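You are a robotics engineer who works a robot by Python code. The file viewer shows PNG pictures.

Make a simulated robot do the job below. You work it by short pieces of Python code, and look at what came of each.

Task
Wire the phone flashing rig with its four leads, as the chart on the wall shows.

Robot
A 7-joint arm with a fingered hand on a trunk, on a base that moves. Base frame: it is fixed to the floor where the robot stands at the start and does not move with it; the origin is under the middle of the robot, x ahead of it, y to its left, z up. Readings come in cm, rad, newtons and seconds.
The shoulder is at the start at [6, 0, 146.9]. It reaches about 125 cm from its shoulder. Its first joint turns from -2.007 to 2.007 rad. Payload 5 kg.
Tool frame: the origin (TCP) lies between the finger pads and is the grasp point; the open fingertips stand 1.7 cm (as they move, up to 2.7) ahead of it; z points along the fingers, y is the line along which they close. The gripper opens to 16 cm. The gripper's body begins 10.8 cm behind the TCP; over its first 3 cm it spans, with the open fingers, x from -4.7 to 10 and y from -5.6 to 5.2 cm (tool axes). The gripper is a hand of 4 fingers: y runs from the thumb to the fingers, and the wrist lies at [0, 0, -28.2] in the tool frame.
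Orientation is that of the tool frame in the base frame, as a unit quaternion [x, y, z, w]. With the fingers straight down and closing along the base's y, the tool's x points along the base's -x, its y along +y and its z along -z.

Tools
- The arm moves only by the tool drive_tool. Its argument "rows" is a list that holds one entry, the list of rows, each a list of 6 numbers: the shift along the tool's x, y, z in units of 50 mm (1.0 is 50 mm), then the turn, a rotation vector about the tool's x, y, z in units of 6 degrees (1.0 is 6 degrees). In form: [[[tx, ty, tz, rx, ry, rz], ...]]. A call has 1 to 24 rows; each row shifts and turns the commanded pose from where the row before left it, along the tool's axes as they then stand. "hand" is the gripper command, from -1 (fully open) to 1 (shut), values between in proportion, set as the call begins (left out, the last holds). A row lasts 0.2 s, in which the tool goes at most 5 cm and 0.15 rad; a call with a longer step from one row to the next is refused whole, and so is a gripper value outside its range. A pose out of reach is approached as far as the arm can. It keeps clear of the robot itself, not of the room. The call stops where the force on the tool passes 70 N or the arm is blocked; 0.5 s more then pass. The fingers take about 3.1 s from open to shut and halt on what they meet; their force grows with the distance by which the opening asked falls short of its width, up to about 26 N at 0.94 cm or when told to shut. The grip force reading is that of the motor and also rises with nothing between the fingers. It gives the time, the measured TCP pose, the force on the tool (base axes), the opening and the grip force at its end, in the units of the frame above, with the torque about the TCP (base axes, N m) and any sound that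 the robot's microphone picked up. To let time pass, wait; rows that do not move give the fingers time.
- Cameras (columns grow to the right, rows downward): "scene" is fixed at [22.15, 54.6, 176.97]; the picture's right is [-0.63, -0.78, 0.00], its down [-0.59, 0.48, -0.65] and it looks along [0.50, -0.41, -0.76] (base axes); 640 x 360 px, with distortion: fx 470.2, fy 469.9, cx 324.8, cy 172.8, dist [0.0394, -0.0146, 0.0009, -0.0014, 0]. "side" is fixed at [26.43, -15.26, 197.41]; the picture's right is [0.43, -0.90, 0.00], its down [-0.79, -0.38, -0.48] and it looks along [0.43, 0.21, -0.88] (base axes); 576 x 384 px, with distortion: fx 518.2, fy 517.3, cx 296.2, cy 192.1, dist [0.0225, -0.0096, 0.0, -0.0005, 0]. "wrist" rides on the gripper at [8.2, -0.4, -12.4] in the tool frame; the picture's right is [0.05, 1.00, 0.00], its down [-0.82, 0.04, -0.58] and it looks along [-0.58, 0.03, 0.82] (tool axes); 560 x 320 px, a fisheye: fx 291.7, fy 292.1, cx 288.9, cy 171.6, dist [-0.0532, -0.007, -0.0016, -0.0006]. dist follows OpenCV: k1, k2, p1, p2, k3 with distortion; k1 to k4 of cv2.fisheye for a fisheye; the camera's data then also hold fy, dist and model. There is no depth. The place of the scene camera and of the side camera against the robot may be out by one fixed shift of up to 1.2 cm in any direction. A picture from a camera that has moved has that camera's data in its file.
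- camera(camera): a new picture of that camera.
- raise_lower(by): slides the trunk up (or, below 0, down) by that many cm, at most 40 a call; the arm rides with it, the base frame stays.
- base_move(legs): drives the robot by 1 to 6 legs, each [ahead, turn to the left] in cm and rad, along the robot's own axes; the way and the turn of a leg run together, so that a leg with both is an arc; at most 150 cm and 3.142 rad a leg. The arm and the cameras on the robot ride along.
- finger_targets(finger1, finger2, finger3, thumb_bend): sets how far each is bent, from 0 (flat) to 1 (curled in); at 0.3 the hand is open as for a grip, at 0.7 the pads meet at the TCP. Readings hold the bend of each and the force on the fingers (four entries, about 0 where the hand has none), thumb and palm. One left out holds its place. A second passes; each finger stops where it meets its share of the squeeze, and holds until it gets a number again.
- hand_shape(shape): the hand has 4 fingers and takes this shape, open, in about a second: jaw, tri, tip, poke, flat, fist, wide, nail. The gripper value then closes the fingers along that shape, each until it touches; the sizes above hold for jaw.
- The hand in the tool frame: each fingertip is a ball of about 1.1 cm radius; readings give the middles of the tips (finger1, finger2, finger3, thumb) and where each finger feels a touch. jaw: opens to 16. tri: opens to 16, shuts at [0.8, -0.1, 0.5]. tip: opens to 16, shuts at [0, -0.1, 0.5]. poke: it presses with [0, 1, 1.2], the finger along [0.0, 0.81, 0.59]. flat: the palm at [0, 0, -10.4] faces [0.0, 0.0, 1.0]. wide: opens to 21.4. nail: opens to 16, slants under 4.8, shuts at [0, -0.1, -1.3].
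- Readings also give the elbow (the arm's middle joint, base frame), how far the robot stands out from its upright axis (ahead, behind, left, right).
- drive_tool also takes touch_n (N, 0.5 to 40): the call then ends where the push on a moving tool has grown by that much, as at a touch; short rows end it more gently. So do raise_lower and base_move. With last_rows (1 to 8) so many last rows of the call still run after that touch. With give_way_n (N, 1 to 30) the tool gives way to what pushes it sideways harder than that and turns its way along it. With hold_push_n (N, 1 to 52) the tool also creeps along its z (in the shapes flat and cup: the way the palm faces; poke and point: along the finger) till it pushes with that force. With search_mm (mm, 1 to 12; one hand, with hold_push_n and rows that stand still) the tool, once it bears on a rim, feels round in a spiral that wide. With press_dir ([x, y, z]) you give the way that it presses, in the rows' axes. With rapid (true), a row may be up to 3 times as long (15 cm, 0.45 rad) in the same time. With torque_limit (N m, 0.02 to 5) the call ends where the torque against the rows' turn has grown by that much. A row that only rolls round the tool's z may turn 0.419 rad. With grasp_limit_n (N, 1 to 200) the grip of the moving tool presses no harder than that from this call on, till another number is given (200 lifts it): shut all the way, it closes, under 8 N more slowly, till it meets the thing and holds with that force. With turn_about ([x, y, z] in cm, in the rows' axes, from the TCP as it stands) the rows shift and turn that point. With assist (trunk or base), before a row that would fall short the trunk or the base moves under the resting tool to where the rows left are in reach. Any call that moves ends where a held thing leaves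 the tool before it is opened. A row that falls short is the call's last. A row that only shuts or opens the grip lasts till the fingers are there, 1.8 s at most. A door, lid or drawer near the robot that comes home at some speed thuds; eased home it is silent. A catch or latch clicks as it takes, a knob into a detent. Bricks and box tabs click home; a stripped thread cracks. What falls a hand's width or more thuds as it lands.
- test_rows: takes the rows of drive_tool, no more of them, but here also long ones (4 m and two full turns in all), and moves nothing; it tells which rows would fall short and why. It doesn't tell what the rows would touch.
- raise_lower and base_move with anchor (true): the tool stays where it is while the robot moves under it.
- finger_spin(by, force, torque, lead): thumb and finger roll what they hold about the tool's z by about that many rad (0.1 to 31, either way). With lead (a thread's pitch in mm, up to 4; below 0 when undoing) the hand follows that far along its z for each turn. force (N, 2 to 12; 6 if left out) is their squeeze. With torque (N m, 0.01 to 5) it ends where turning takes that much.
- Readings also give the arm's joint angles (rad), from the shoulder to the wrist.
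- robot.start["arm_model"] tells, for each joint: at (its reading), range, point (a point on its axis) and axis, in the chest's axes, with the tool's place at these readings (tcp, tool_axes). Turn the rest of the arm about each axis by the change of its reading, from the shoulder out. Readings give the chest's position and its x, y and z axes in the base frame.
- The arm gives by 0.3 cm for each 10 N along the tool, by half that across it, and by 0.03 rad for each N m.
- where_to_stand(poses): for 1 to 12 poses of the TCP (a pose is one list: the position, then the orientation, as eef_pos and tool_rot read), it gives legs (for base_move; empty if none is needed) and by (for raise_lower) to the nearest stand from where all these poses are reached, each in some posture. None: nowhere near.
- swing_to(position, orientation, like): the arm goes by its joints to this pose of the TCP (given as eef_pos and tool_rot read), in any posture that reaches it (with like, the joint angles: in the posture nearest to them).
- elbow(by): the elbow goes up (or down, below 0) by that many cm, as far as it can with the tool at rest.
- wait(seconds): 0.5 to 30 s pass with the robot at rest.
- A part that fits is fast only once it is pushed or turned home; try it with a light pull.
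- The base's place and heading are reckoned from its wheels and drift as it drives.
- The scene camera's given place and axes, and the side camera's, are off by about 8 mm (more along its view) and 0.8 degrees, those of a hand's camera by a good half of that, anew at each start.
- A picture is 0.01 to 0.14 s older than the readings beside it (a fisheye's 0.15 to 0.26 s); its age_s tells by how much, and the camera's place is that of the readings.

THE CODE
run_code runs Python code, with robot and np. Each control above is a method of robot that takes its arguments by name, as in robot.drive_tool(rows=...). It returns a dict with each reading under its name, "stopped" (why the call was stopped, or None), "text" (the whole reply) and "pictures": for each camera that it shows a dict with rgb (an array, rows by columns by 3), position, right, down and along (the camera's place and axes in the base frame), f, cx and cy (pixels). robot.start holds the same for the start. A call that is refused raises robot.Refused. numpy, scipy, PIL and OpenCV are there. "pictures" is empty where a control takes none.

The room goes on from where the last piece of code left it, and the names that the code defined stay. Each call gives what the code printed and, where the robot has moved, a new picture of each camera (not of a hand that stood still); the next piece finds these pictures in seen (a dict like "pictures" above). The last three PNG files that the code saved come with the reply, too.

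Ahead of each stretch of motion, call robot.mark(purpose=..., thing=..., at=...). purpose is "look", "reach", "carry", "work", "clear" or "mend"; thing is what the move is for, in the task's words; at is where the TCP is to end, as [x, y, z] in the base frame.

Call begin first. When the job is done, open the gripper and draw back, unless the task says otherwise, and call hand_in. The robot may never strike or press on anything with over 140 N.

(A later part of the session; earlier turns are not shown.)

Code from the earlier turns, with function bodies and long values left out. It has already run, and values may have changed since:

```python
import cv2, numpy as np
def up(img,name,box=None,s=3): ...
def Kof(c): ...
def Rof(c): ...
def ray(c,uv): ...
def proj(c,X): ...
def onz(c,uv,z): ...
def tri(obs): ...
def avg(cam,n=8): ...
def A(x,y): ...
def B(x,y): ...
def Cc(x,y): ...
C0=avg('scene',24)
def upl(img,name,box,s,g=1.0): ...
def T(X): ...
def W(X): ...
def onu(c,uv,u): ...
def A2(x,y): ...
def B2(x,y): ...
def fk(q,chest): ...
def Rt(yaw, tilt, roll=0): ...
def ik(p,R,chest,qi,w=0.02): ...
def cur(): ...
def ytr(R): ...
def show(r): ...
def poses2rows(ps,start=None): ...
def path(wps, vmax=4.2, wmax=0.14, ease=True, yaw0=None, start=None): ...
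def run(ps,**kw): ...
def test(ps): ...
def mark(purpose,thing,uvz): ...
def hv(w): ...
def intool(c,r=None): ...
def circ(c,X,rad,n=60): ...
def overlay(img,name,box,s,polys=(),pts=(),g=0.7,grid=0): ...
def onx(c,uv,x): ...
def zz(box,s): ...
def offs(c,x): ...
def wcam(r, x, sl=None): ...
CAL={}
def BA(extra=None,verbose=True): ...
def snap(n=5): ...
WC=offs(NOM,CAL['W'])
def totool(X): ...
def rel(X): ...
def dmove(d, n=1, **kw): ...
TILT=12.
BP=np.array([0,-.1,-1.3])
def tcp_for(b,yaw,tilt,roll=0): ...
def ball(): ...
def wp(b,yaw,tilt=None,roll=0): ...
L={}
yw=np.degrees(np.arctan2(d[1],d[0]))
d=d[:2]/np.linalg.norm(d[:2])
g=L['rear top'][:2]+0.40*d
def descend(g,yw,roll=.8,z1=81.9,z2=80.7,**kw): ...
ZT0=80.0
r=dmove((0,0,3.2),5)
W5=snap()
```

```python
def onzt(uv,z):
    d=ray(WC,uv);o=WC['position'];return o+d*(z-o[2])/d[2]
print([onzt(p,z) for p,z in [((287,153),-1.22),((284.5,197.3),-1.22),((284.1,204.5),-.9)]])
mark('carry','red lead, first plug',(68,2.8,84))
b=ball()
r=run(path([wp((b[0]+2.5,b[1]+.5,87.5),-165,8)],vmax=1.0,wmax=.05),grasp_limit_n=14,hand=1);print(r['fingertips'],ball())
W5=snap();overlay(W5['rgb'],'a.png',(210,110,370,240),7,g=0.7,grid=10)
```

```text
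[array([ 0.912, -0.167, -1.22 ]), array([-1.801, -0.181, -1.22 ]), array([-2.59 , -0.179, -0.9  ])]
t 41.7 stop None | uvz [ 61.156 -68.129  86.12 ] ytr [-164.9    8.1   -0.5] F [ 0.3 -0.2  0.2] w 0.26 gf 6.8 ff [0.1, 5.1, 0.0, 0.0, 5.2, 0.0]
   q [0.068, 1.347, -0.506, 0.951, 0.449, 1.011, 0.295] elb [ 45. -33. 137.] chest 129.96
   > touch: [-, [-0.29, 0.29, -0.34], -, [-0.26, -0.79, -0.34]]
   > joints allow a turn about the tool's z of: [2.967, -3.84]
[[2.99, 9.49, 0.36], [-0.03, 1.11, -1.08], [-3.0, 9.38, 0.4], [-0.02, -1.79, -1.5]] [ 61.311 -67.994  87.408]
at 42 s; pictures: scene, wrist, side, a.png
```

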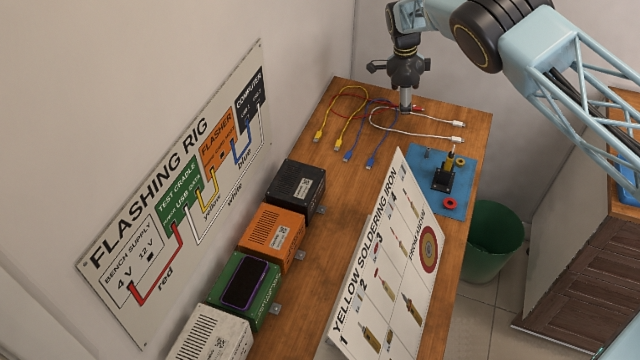

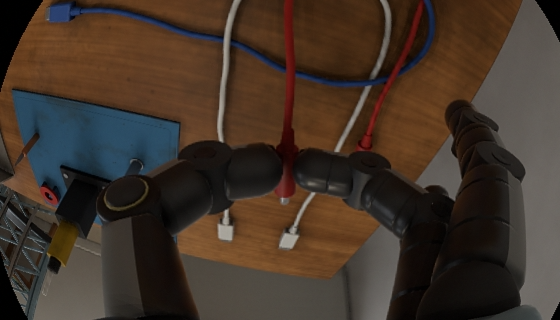

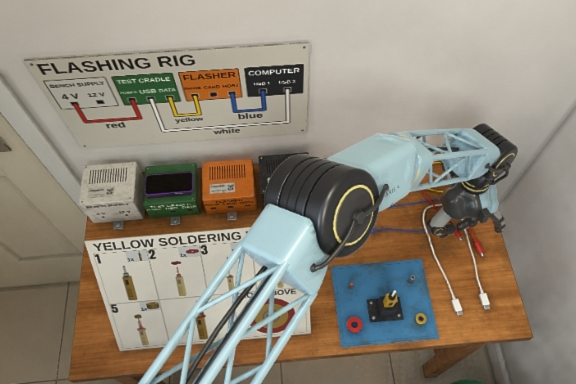

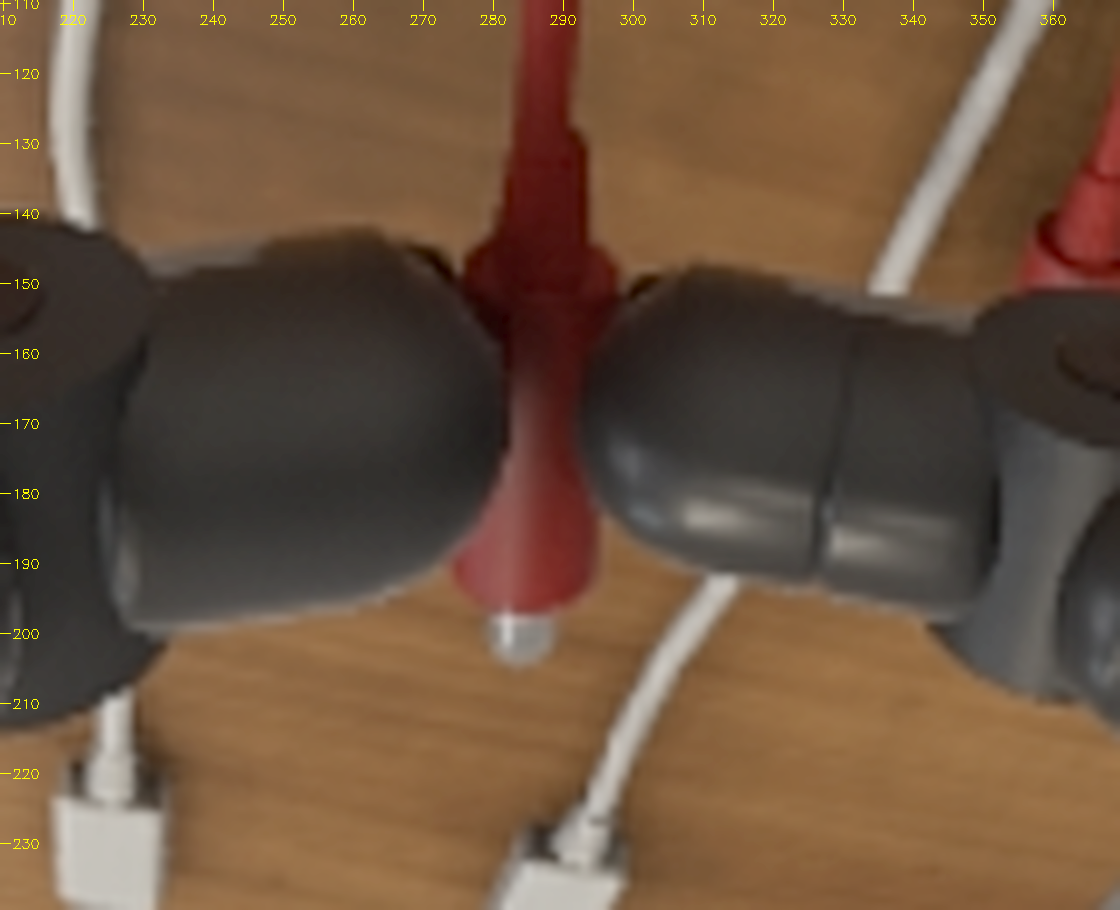

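```python
r=show(robot.finger_targets(finger1=0,finger3=0));print(r['shape'],r['bend'],r['fingertips'])
W5=snap();overlay(W5['rgb'],'a.png',(210,110,370,240),7,g=0.7,grid=10)
```

```text
t 42.7 stop None | uvz [ 61.127 -68.158  86.09 ] ytr [-164.8    8.    -0.4] F [ 0.3 -0.3  0.1] w 12.09 gf 5.5 ff [0.1, 5.2, 0.1, 0.1, 5.2, 0.0]
   q [0.068, 1.347, -0.506, 0.951, 0.449, 1.011, 0.295] elb [ 45. -33. 137.] chest 129.96
   > mean force: [0.03, -0.27, -0.02]
   > touch: [-, [-0.28, 0.29, -0.32], -, [-0.32, -0.87, -0.29]]
fingers [0.1, 0.74, 0.1, 0.59] [[3.02, 11.57, -0.84], [-0.03, 1.11, -1.08], [-2.98, 11.5, -0.74], [-0.02, -1.79, -1.5]]
at 43 s; pictures: scene, wrist, side, a.png
```

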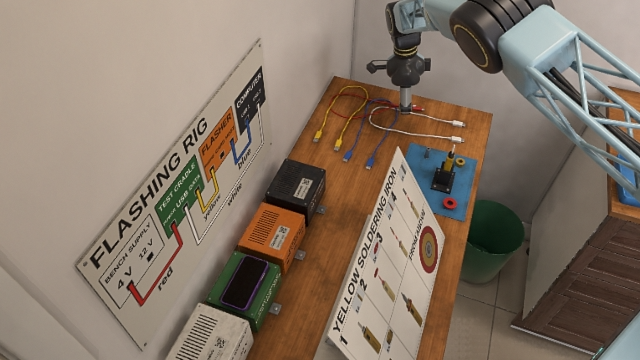

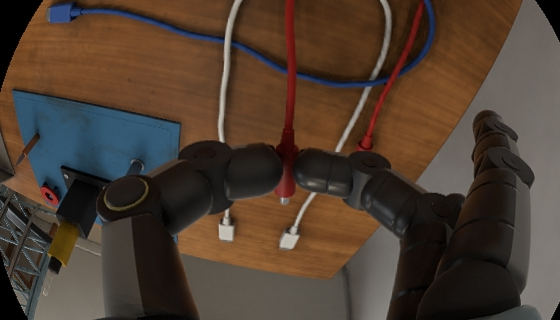

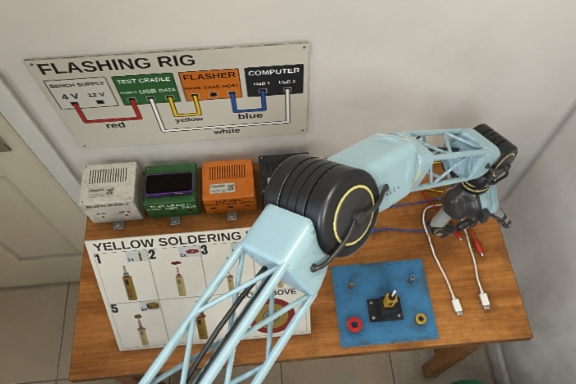

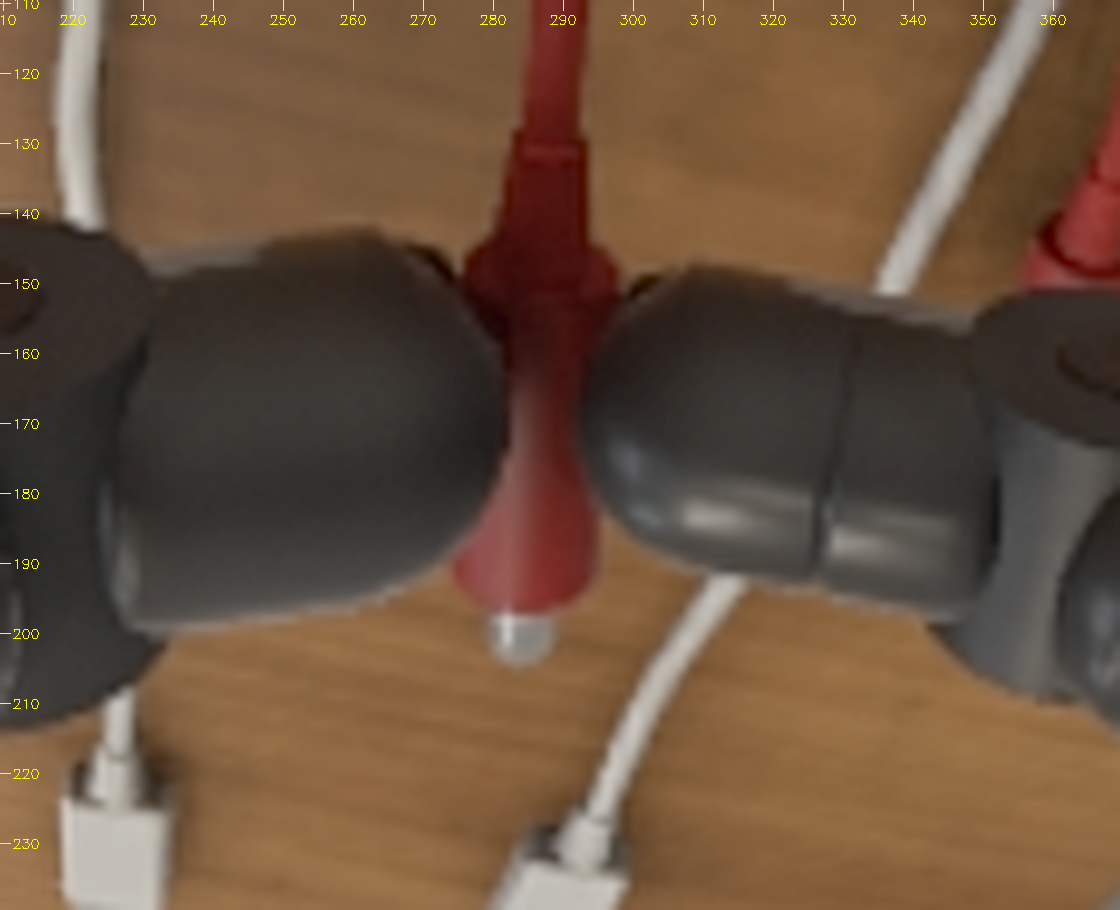

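```python
ps=path([wp((66,-62,96),-110,0),wp((69.5,-47,96),0,0)],yaw0=-165);test(ps)
r=run(ps);print(r['fingertips'],ball())
W6=snap();overlay(W6['rgb'],'a.png',(0,0,560,320),2.5,g=0.7,grid=20)
```

```text
22 rows
every row is in reach
fingertips at the last pose, as now bent (base frame): [[75.3, 3.5, 95.5], [83.2, -4.0, 95.9], [80.5, 6.5, 95.5], [84.6, -6.4, 96.2]]
t 47.6 stop None | uvz [ 69.672 -46.932  94.65 ] ytr [-0.2  0.4  0. ] F [ 0.7 -0.4 -0.6] w 12.37 gf 4.9 ff [0.0, 5.1, 0.1, 0.1, 5.2, 0.0]
   q [0.171, 0.981, 0.168, 1.435, -0.202, 0.74, -2.028] elb [ 39. -31. 154.] chest 129.77
   > touch: [-, [0.04, 0.26, -0.3], -, [-0.05, -0.74, -0.19]]
   > joints allow a turn about the tool's z of: [5.76, -1.396]
[[3.02, 11.91, -0.98], [-0.03, 1.11, -1.08], [-3.02, 11.82, -1.01], [-0.02, -1.79, -1.5]] [ 69.664 -47.032  95.95 ]
at 48 s; pictures: scene, wrist, side, a.png
```

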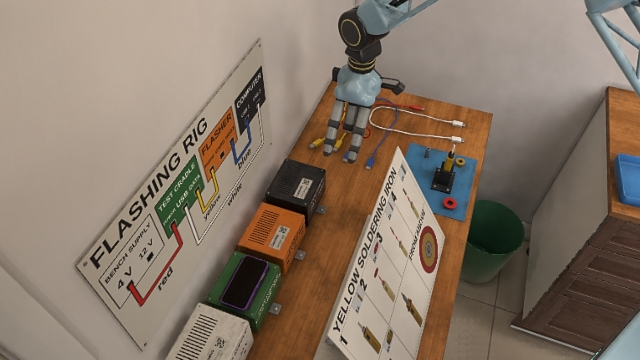

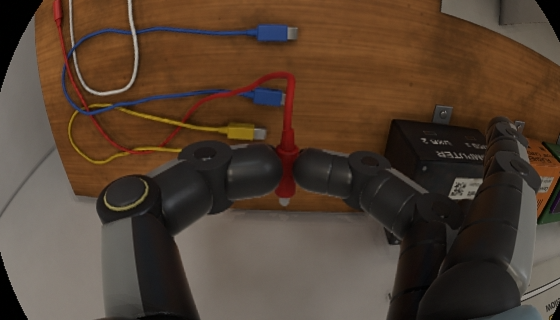

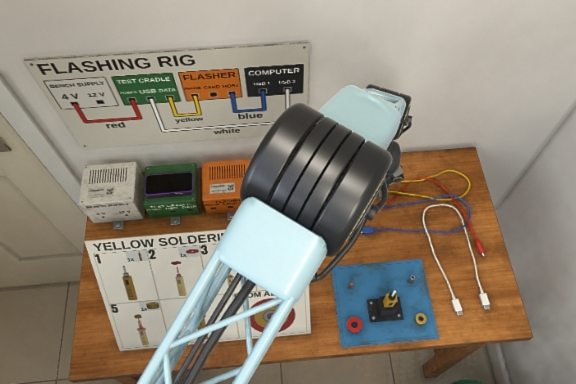

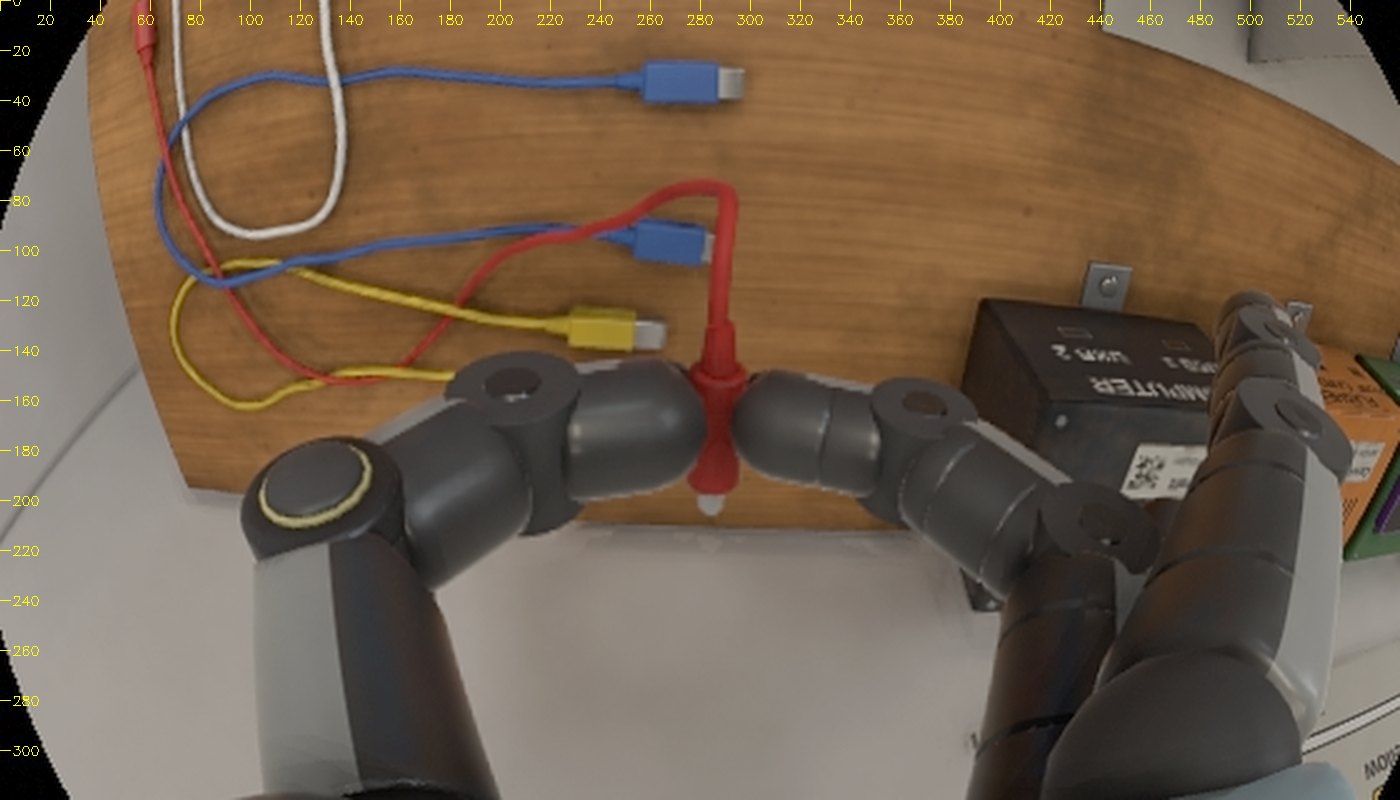

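```python
ps=path([wp((69.0,-20,93),0,0,18)],vmax=2.6);test(ps)
r=run(ps);print(r['fingertips'],ball())
W7=snap();overlay(W7['rgb'],'a.png',(0,0,560,320),2.5,g=0.7,grid=20)
```

```text
12 rows
every row is in reach
fingertips at the last pose, as now bent (base frame): [[61.0, 26.2, 96.4], [68.8, 18.9, 93.2], [66.2, 29.2, 96.3], [70.2, 16.5, 92.6]]
t 50.5 stop None | uvz [ 68.848 -19.409  91.84 ] ytr [-0.  -0.3 17.7] F [ 0.8 -0.2  0.4] w 12.37 gf 5.4 ff [0.0, 5.2, 0.1, 0.0, 5.5, 0.0]
   q [0.105, 0.958, 0.363, 1.712, -0.021, 0.635, -1.958] elb [ 41. -27. 155.] chest 129.83
   > touch: [-, [0.09, 0.32, -0.31], -, [0.13, -0.84, -0.19]]
   > joints allow a turn about the tool's z of: [5.76, -1.745]
[[3.02, 11.91, -0.98], [-0.03, 1.11, -1.08], [-3.02, 11.82, -1.01], [-0.02, -1.79, -1.5]] [ 68.854 -19.9    93.048]
at 51 s; pictures: scene, wrist, side, a.png
```

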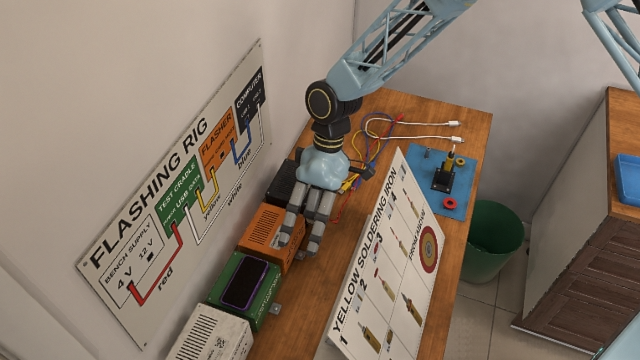

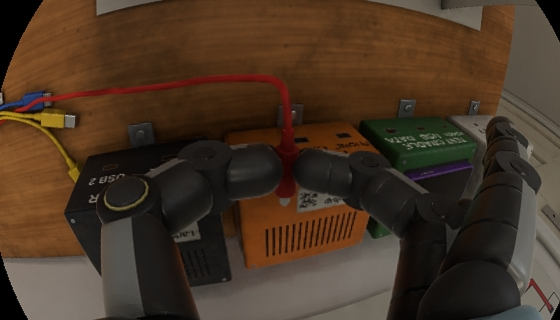

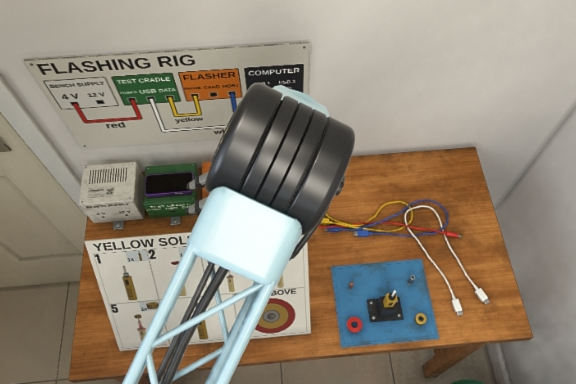

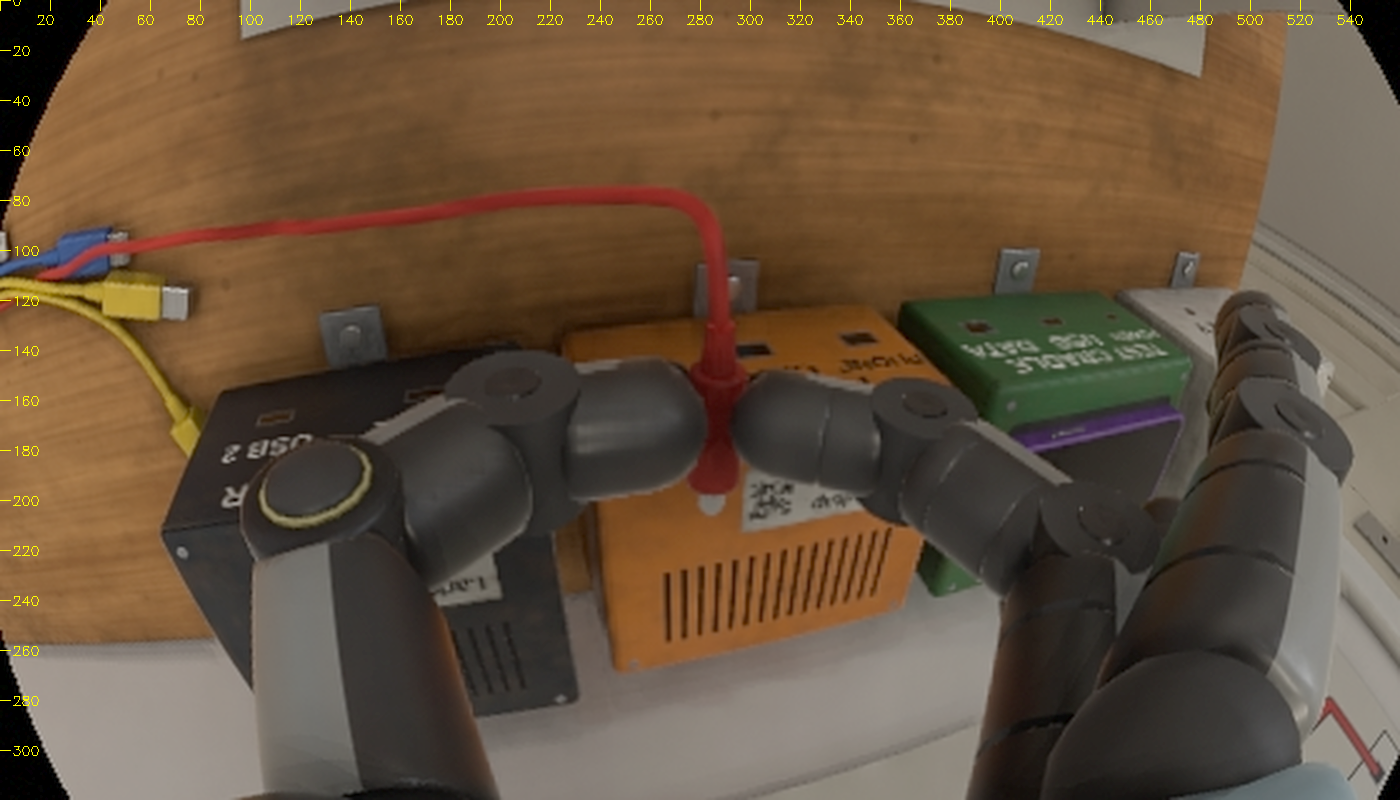

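```python
def fixed(cam,n=8):
    c=avg(cam,n);d=dict(CAL['cams']['S' if cam=='side' else 'C']);d['rgb']=c['rgb'];return d
S1=fixed('side');C1=fixed('scene')
overlay(S1['rgb'],'a.png',(310,180,500,310),7,g=.9,grid=10)
overlay(C1['rgb'],'b.png',(310,95,470,230),7,g=.9,grid=10)
overlay(W7['rgb'],'c.png',(0,70,200,240),6,g=.6,grid=10)
```

```text
at 51 s; pictures: a.png, b.png, c.png
```

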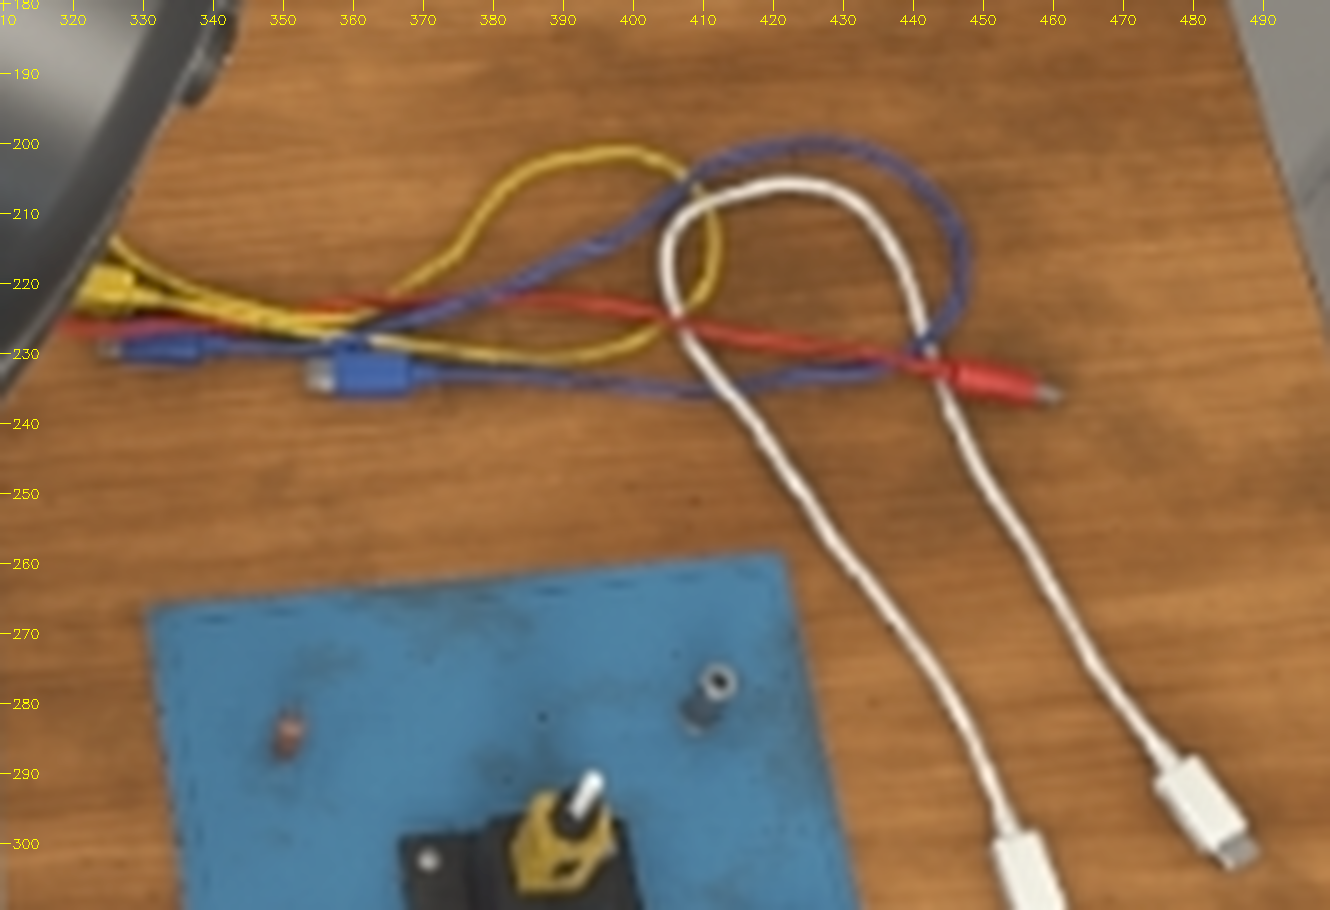

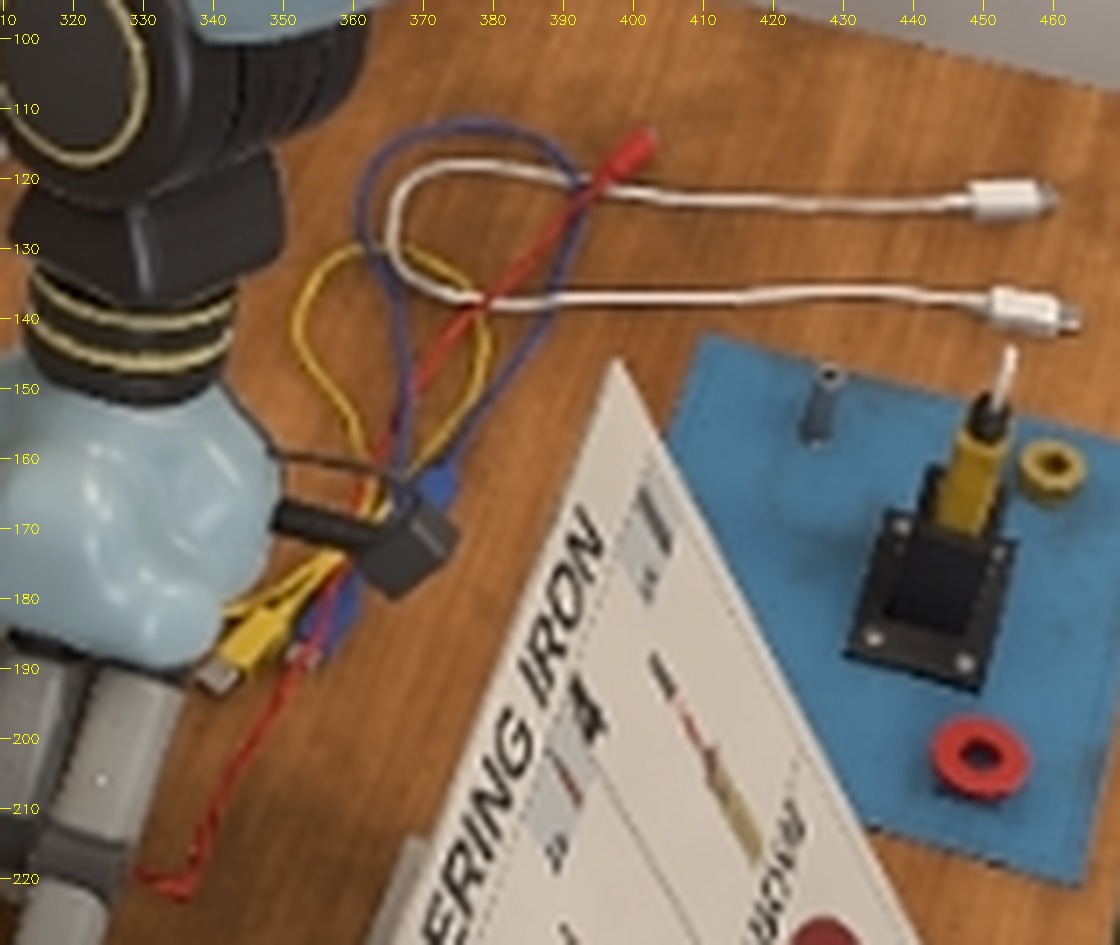

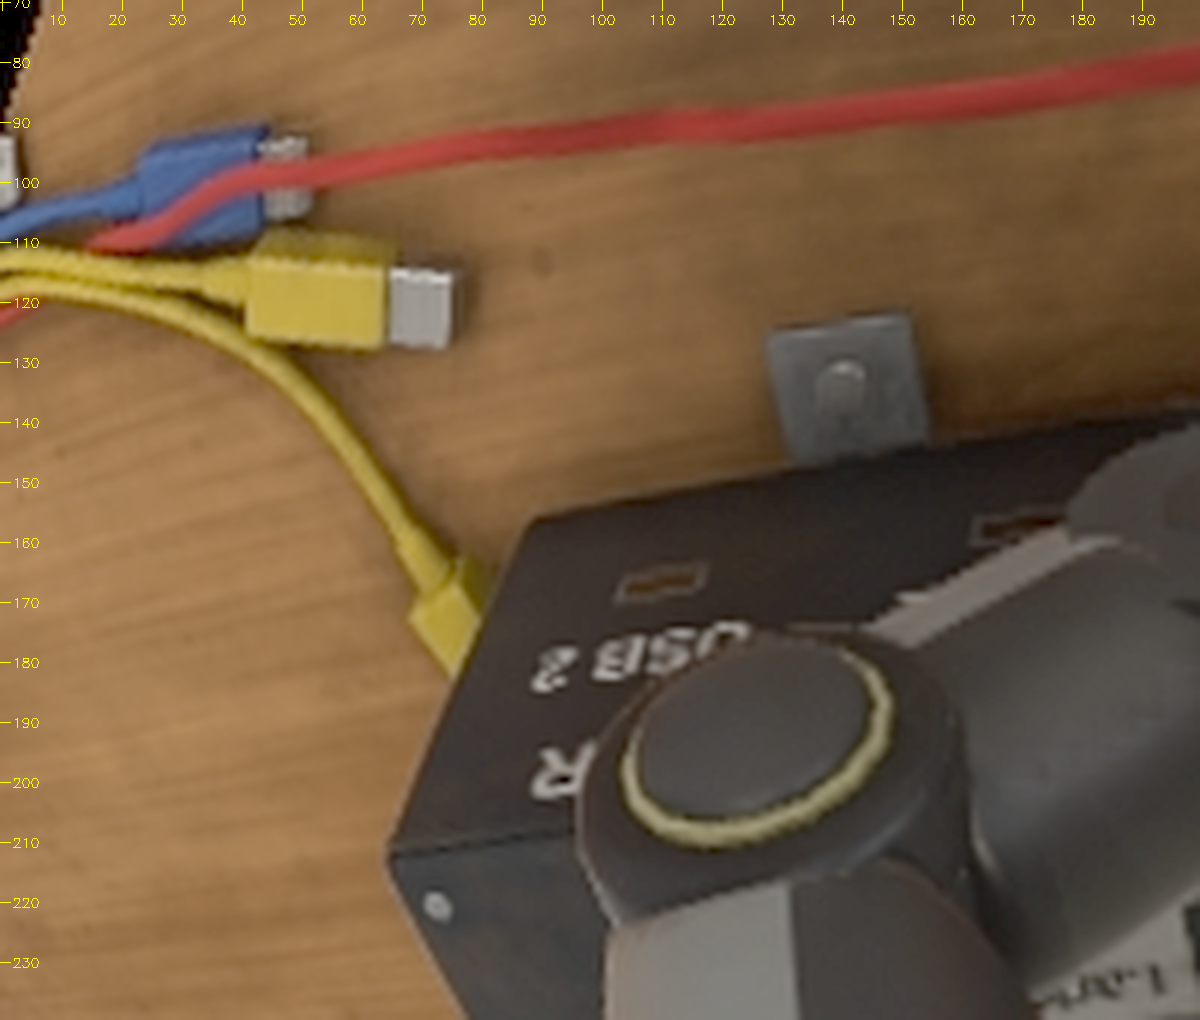

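```python
R_W6=W6['r'];R_W7=W7['r']
ps=path([wp((68.8,-16,88,),0,0,30),wp((68.6,-8,86.0),0,0,36)],vmax=1.8,wmax=.08);test(ps)
r=run(ps);print(r['fingertips'],ball())
W8=snap();overlay(W8['rgb'],'a.png',(0,0,560,320),2.5,g=0.7,grid=20)
S1=fixed('side');C1=fixed('scene')
overlay(S1['rgb'],'b.png',(300,180,490,310),6,g=.9,grid=10)
overlay(C1['rgb'],'c.png',(290,95,450,260),6,g=.9,grid=10)
```

```text
10 rows
every row is in reach
fingertips at the last pose, as now bent (base frame): [[55.5, 34.9, 92.8], [62.6, 28.9, 86.5], [60.7, 37.9, 92.7], [63.9, 26.8, 85.1]]
t 53.7 stop None | uvz [68.533 -7.094 84.93 ] ytr [ 0.4  0.3 36. ] F [-0.3 -1.2  0. ] w 12.37 gf 4.9 ff [0.0, 5.2, 0.0, 0.0, 5.6, 0.1]
   q [0.192, 1.194, 0.555, 1.691, 0.096, 0.602, -2.089] elb [ 42. -33. 145.] chest 129.78
   > touch: [-, [0.1, 0.24, -0.31], -, [0.27, -0.8, -0.22]]
   > joints allow a turn about the tool's z of: [5.76, -1.745]
[[3.02, 11.91, -0.98], [-0.03, 1.11, -1.08], [-3.02, 11.82, -1.01], [-0.02, -1.79, -1.5]] [68.531 -7.94  85.922]
at 54 s; pictures: scene, wrist, side, a.png, b.png, c.png
```

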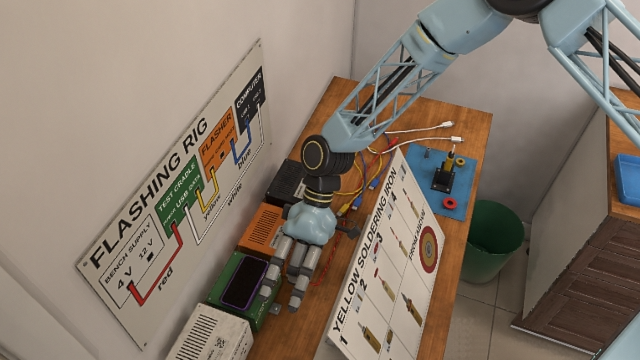

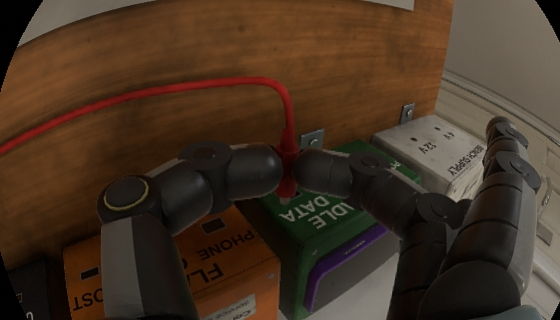

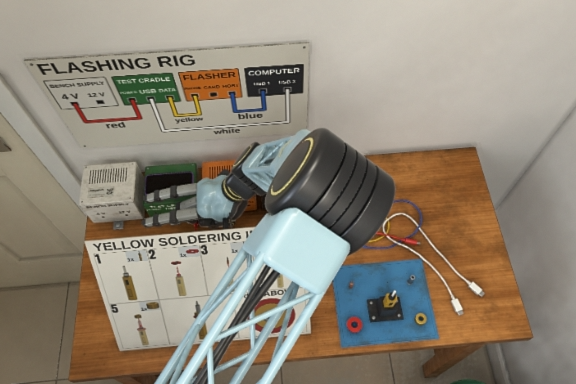

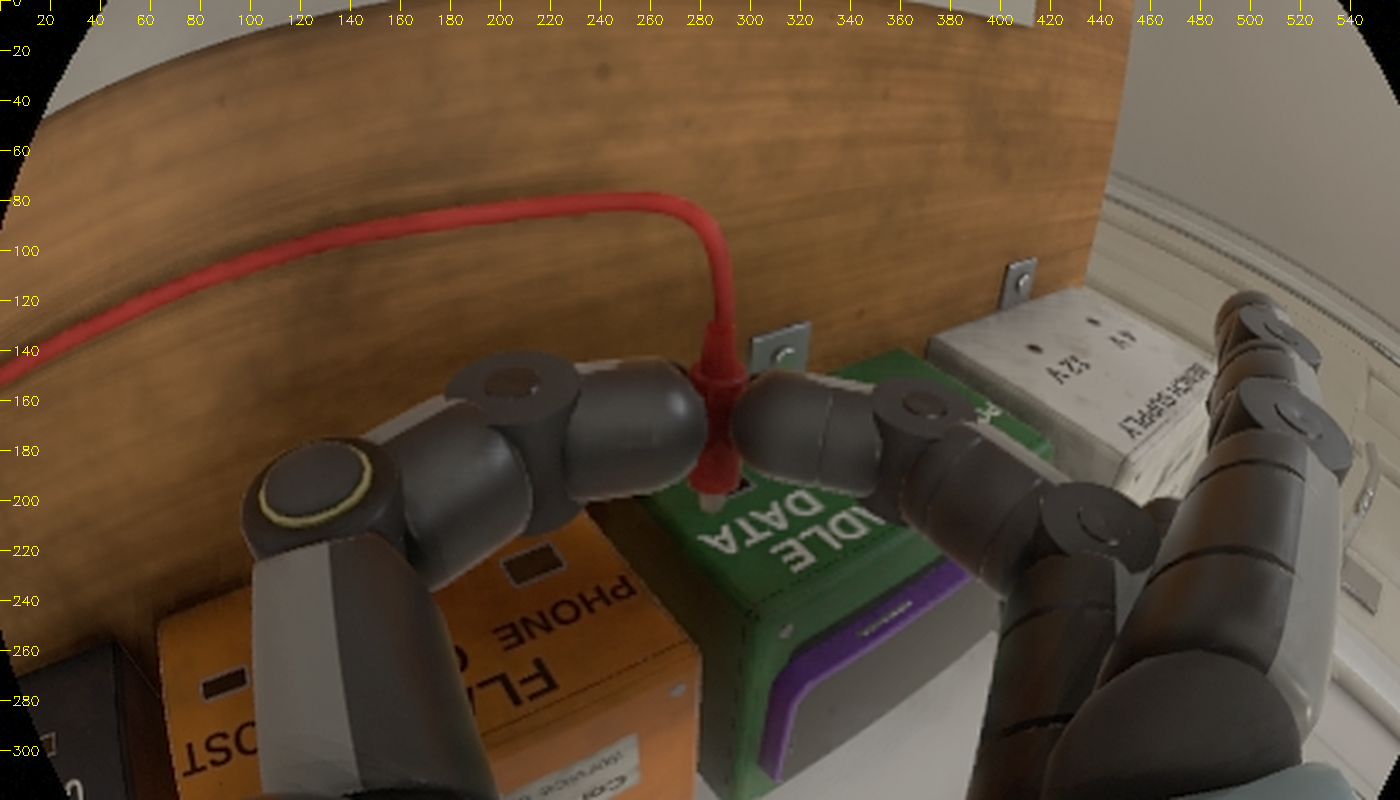

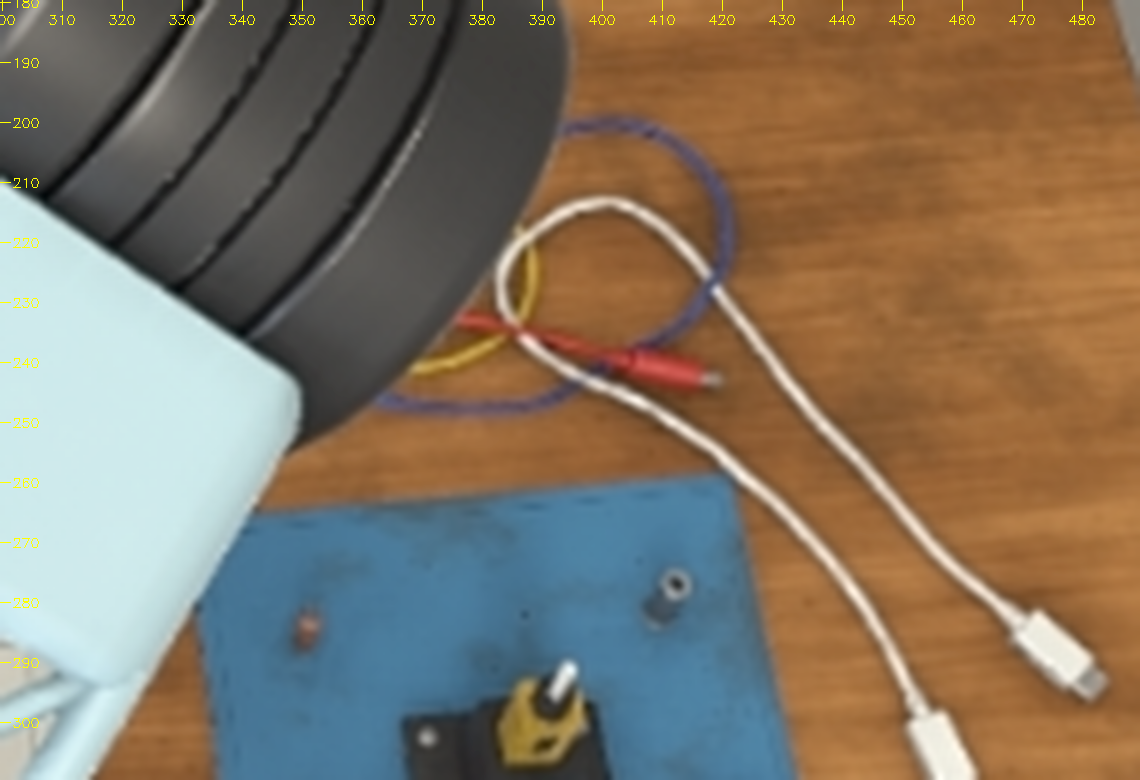

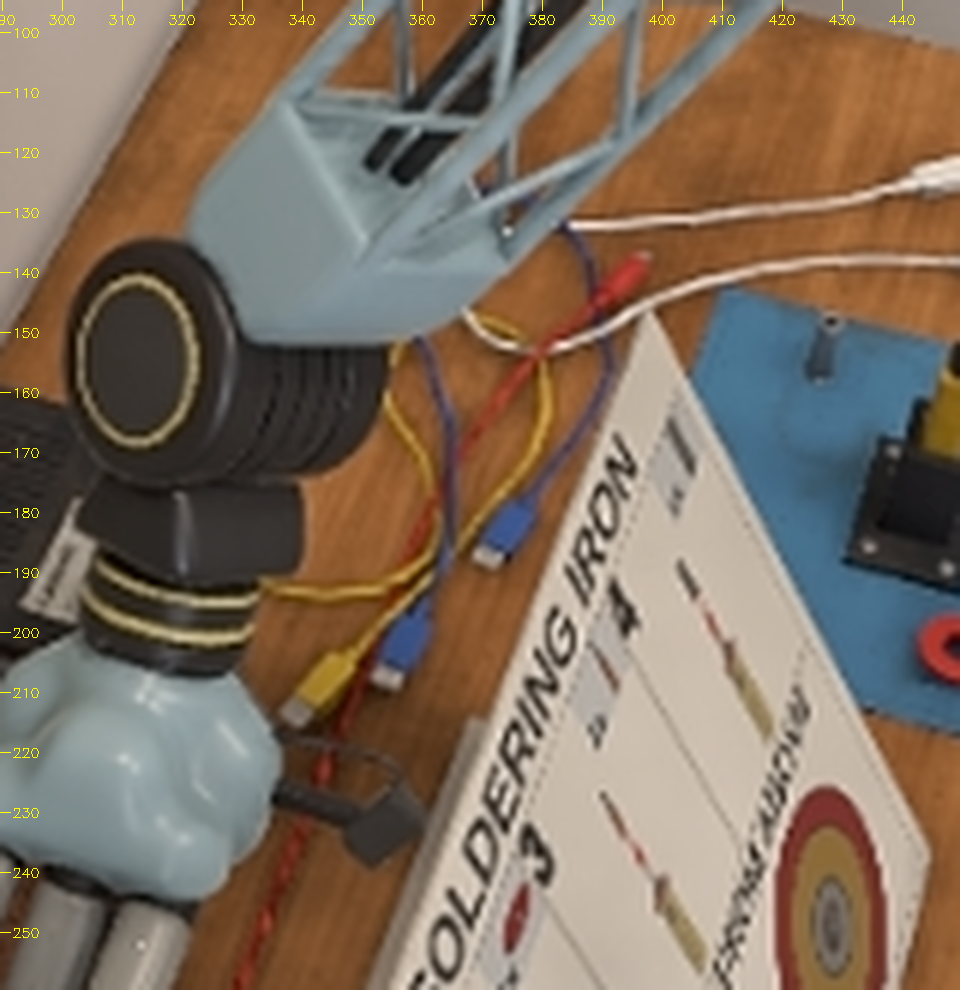

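```python
overlay(W7['rgb'],'a.png',(270,90,490,190),6,g=.6,grid=10)
overlay(W8['rgb'],'b.png',(280,90,490,270),6,g=.6,grid=10)
overlay(W8['rgb'],'c.png',(0,190,300,320),4.5,g=.6,grid=10)
```

```text
at 54 s; pictures: a.png, b.png, c.png
```

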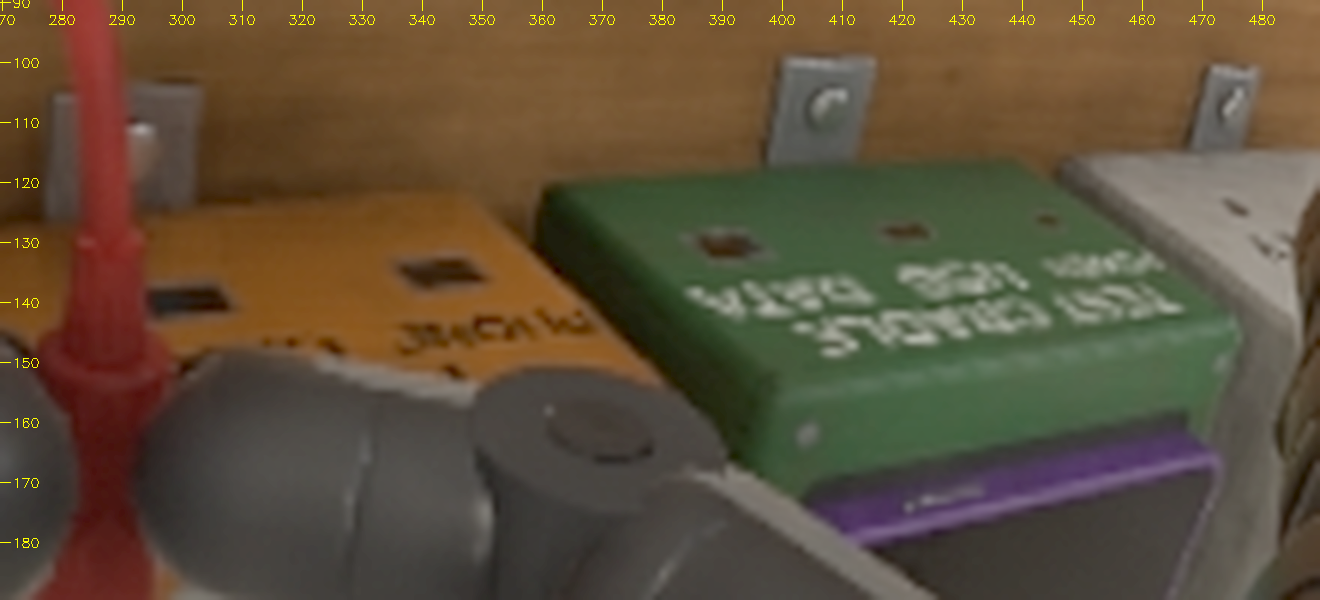

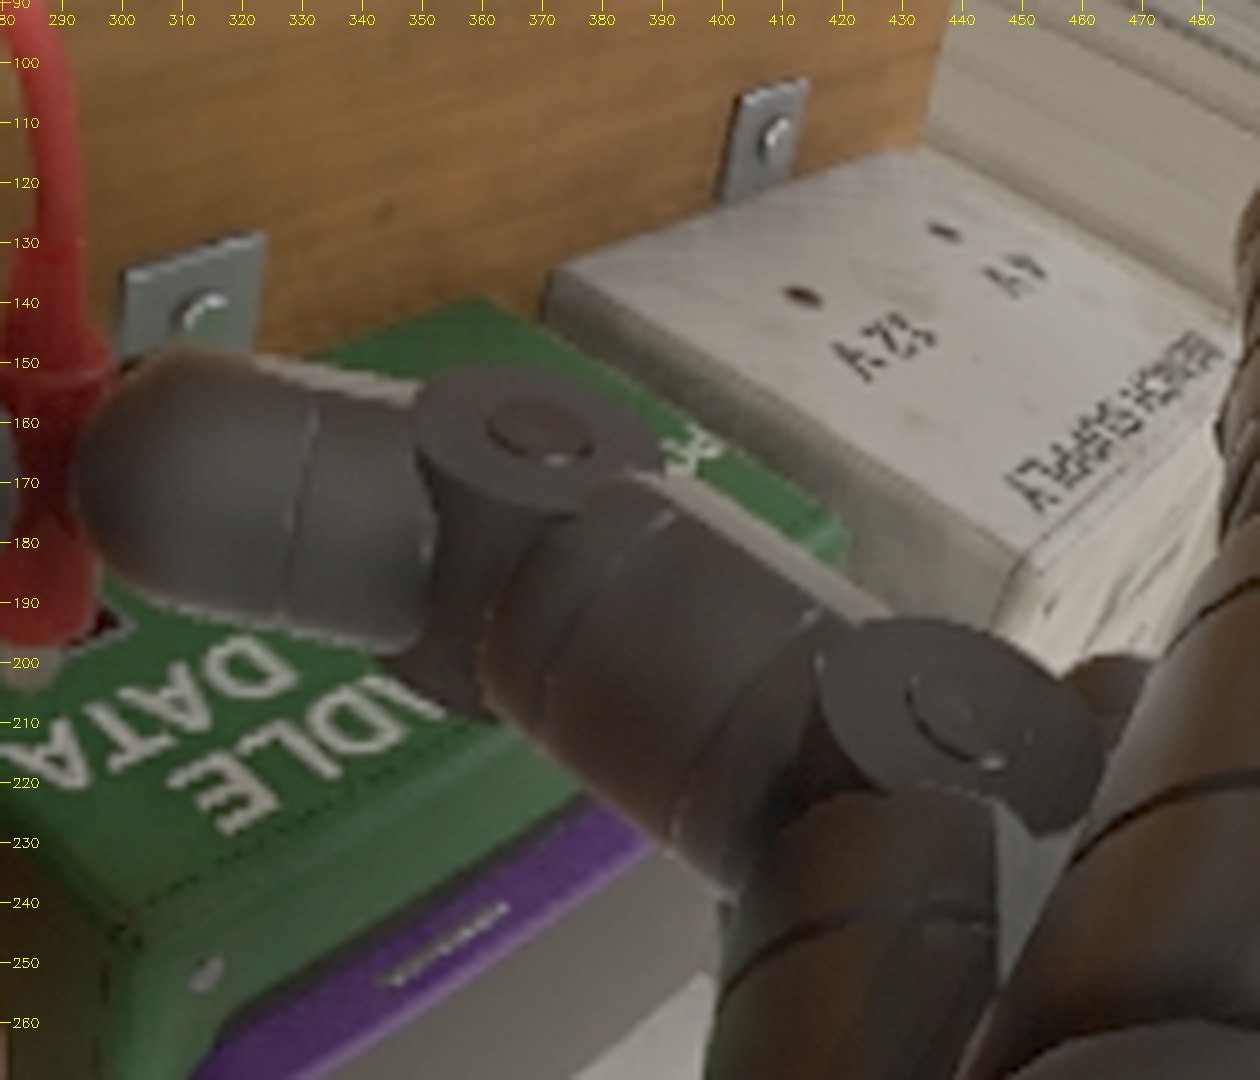

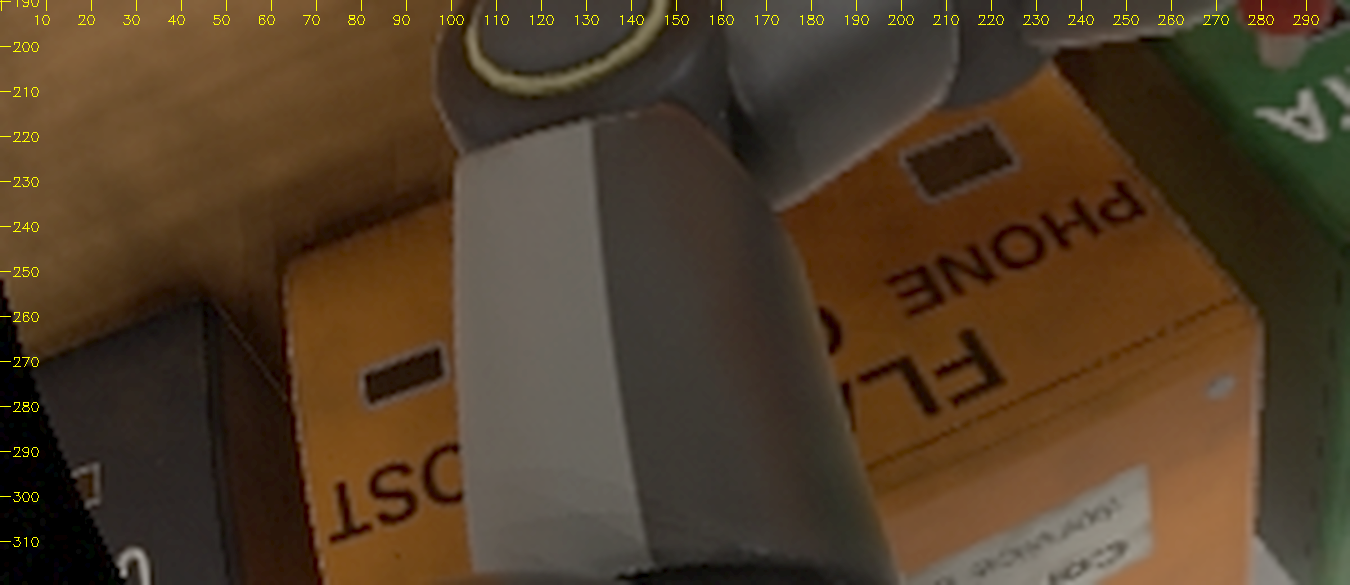

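```python
overlay(W6['rgb'],'a.png',(375,90,560,200),7,g=.6,grid=10)
overlay(W7['rgb'],'b.png',(50,100,380,300),4,g=.6,grid=10)
overlay(C0['rgb'],'c.png',(170,150,340,360),5,g=.8,grid=10)
```

```text
at 54 s; pictures: a.png, b.png, c.png
```

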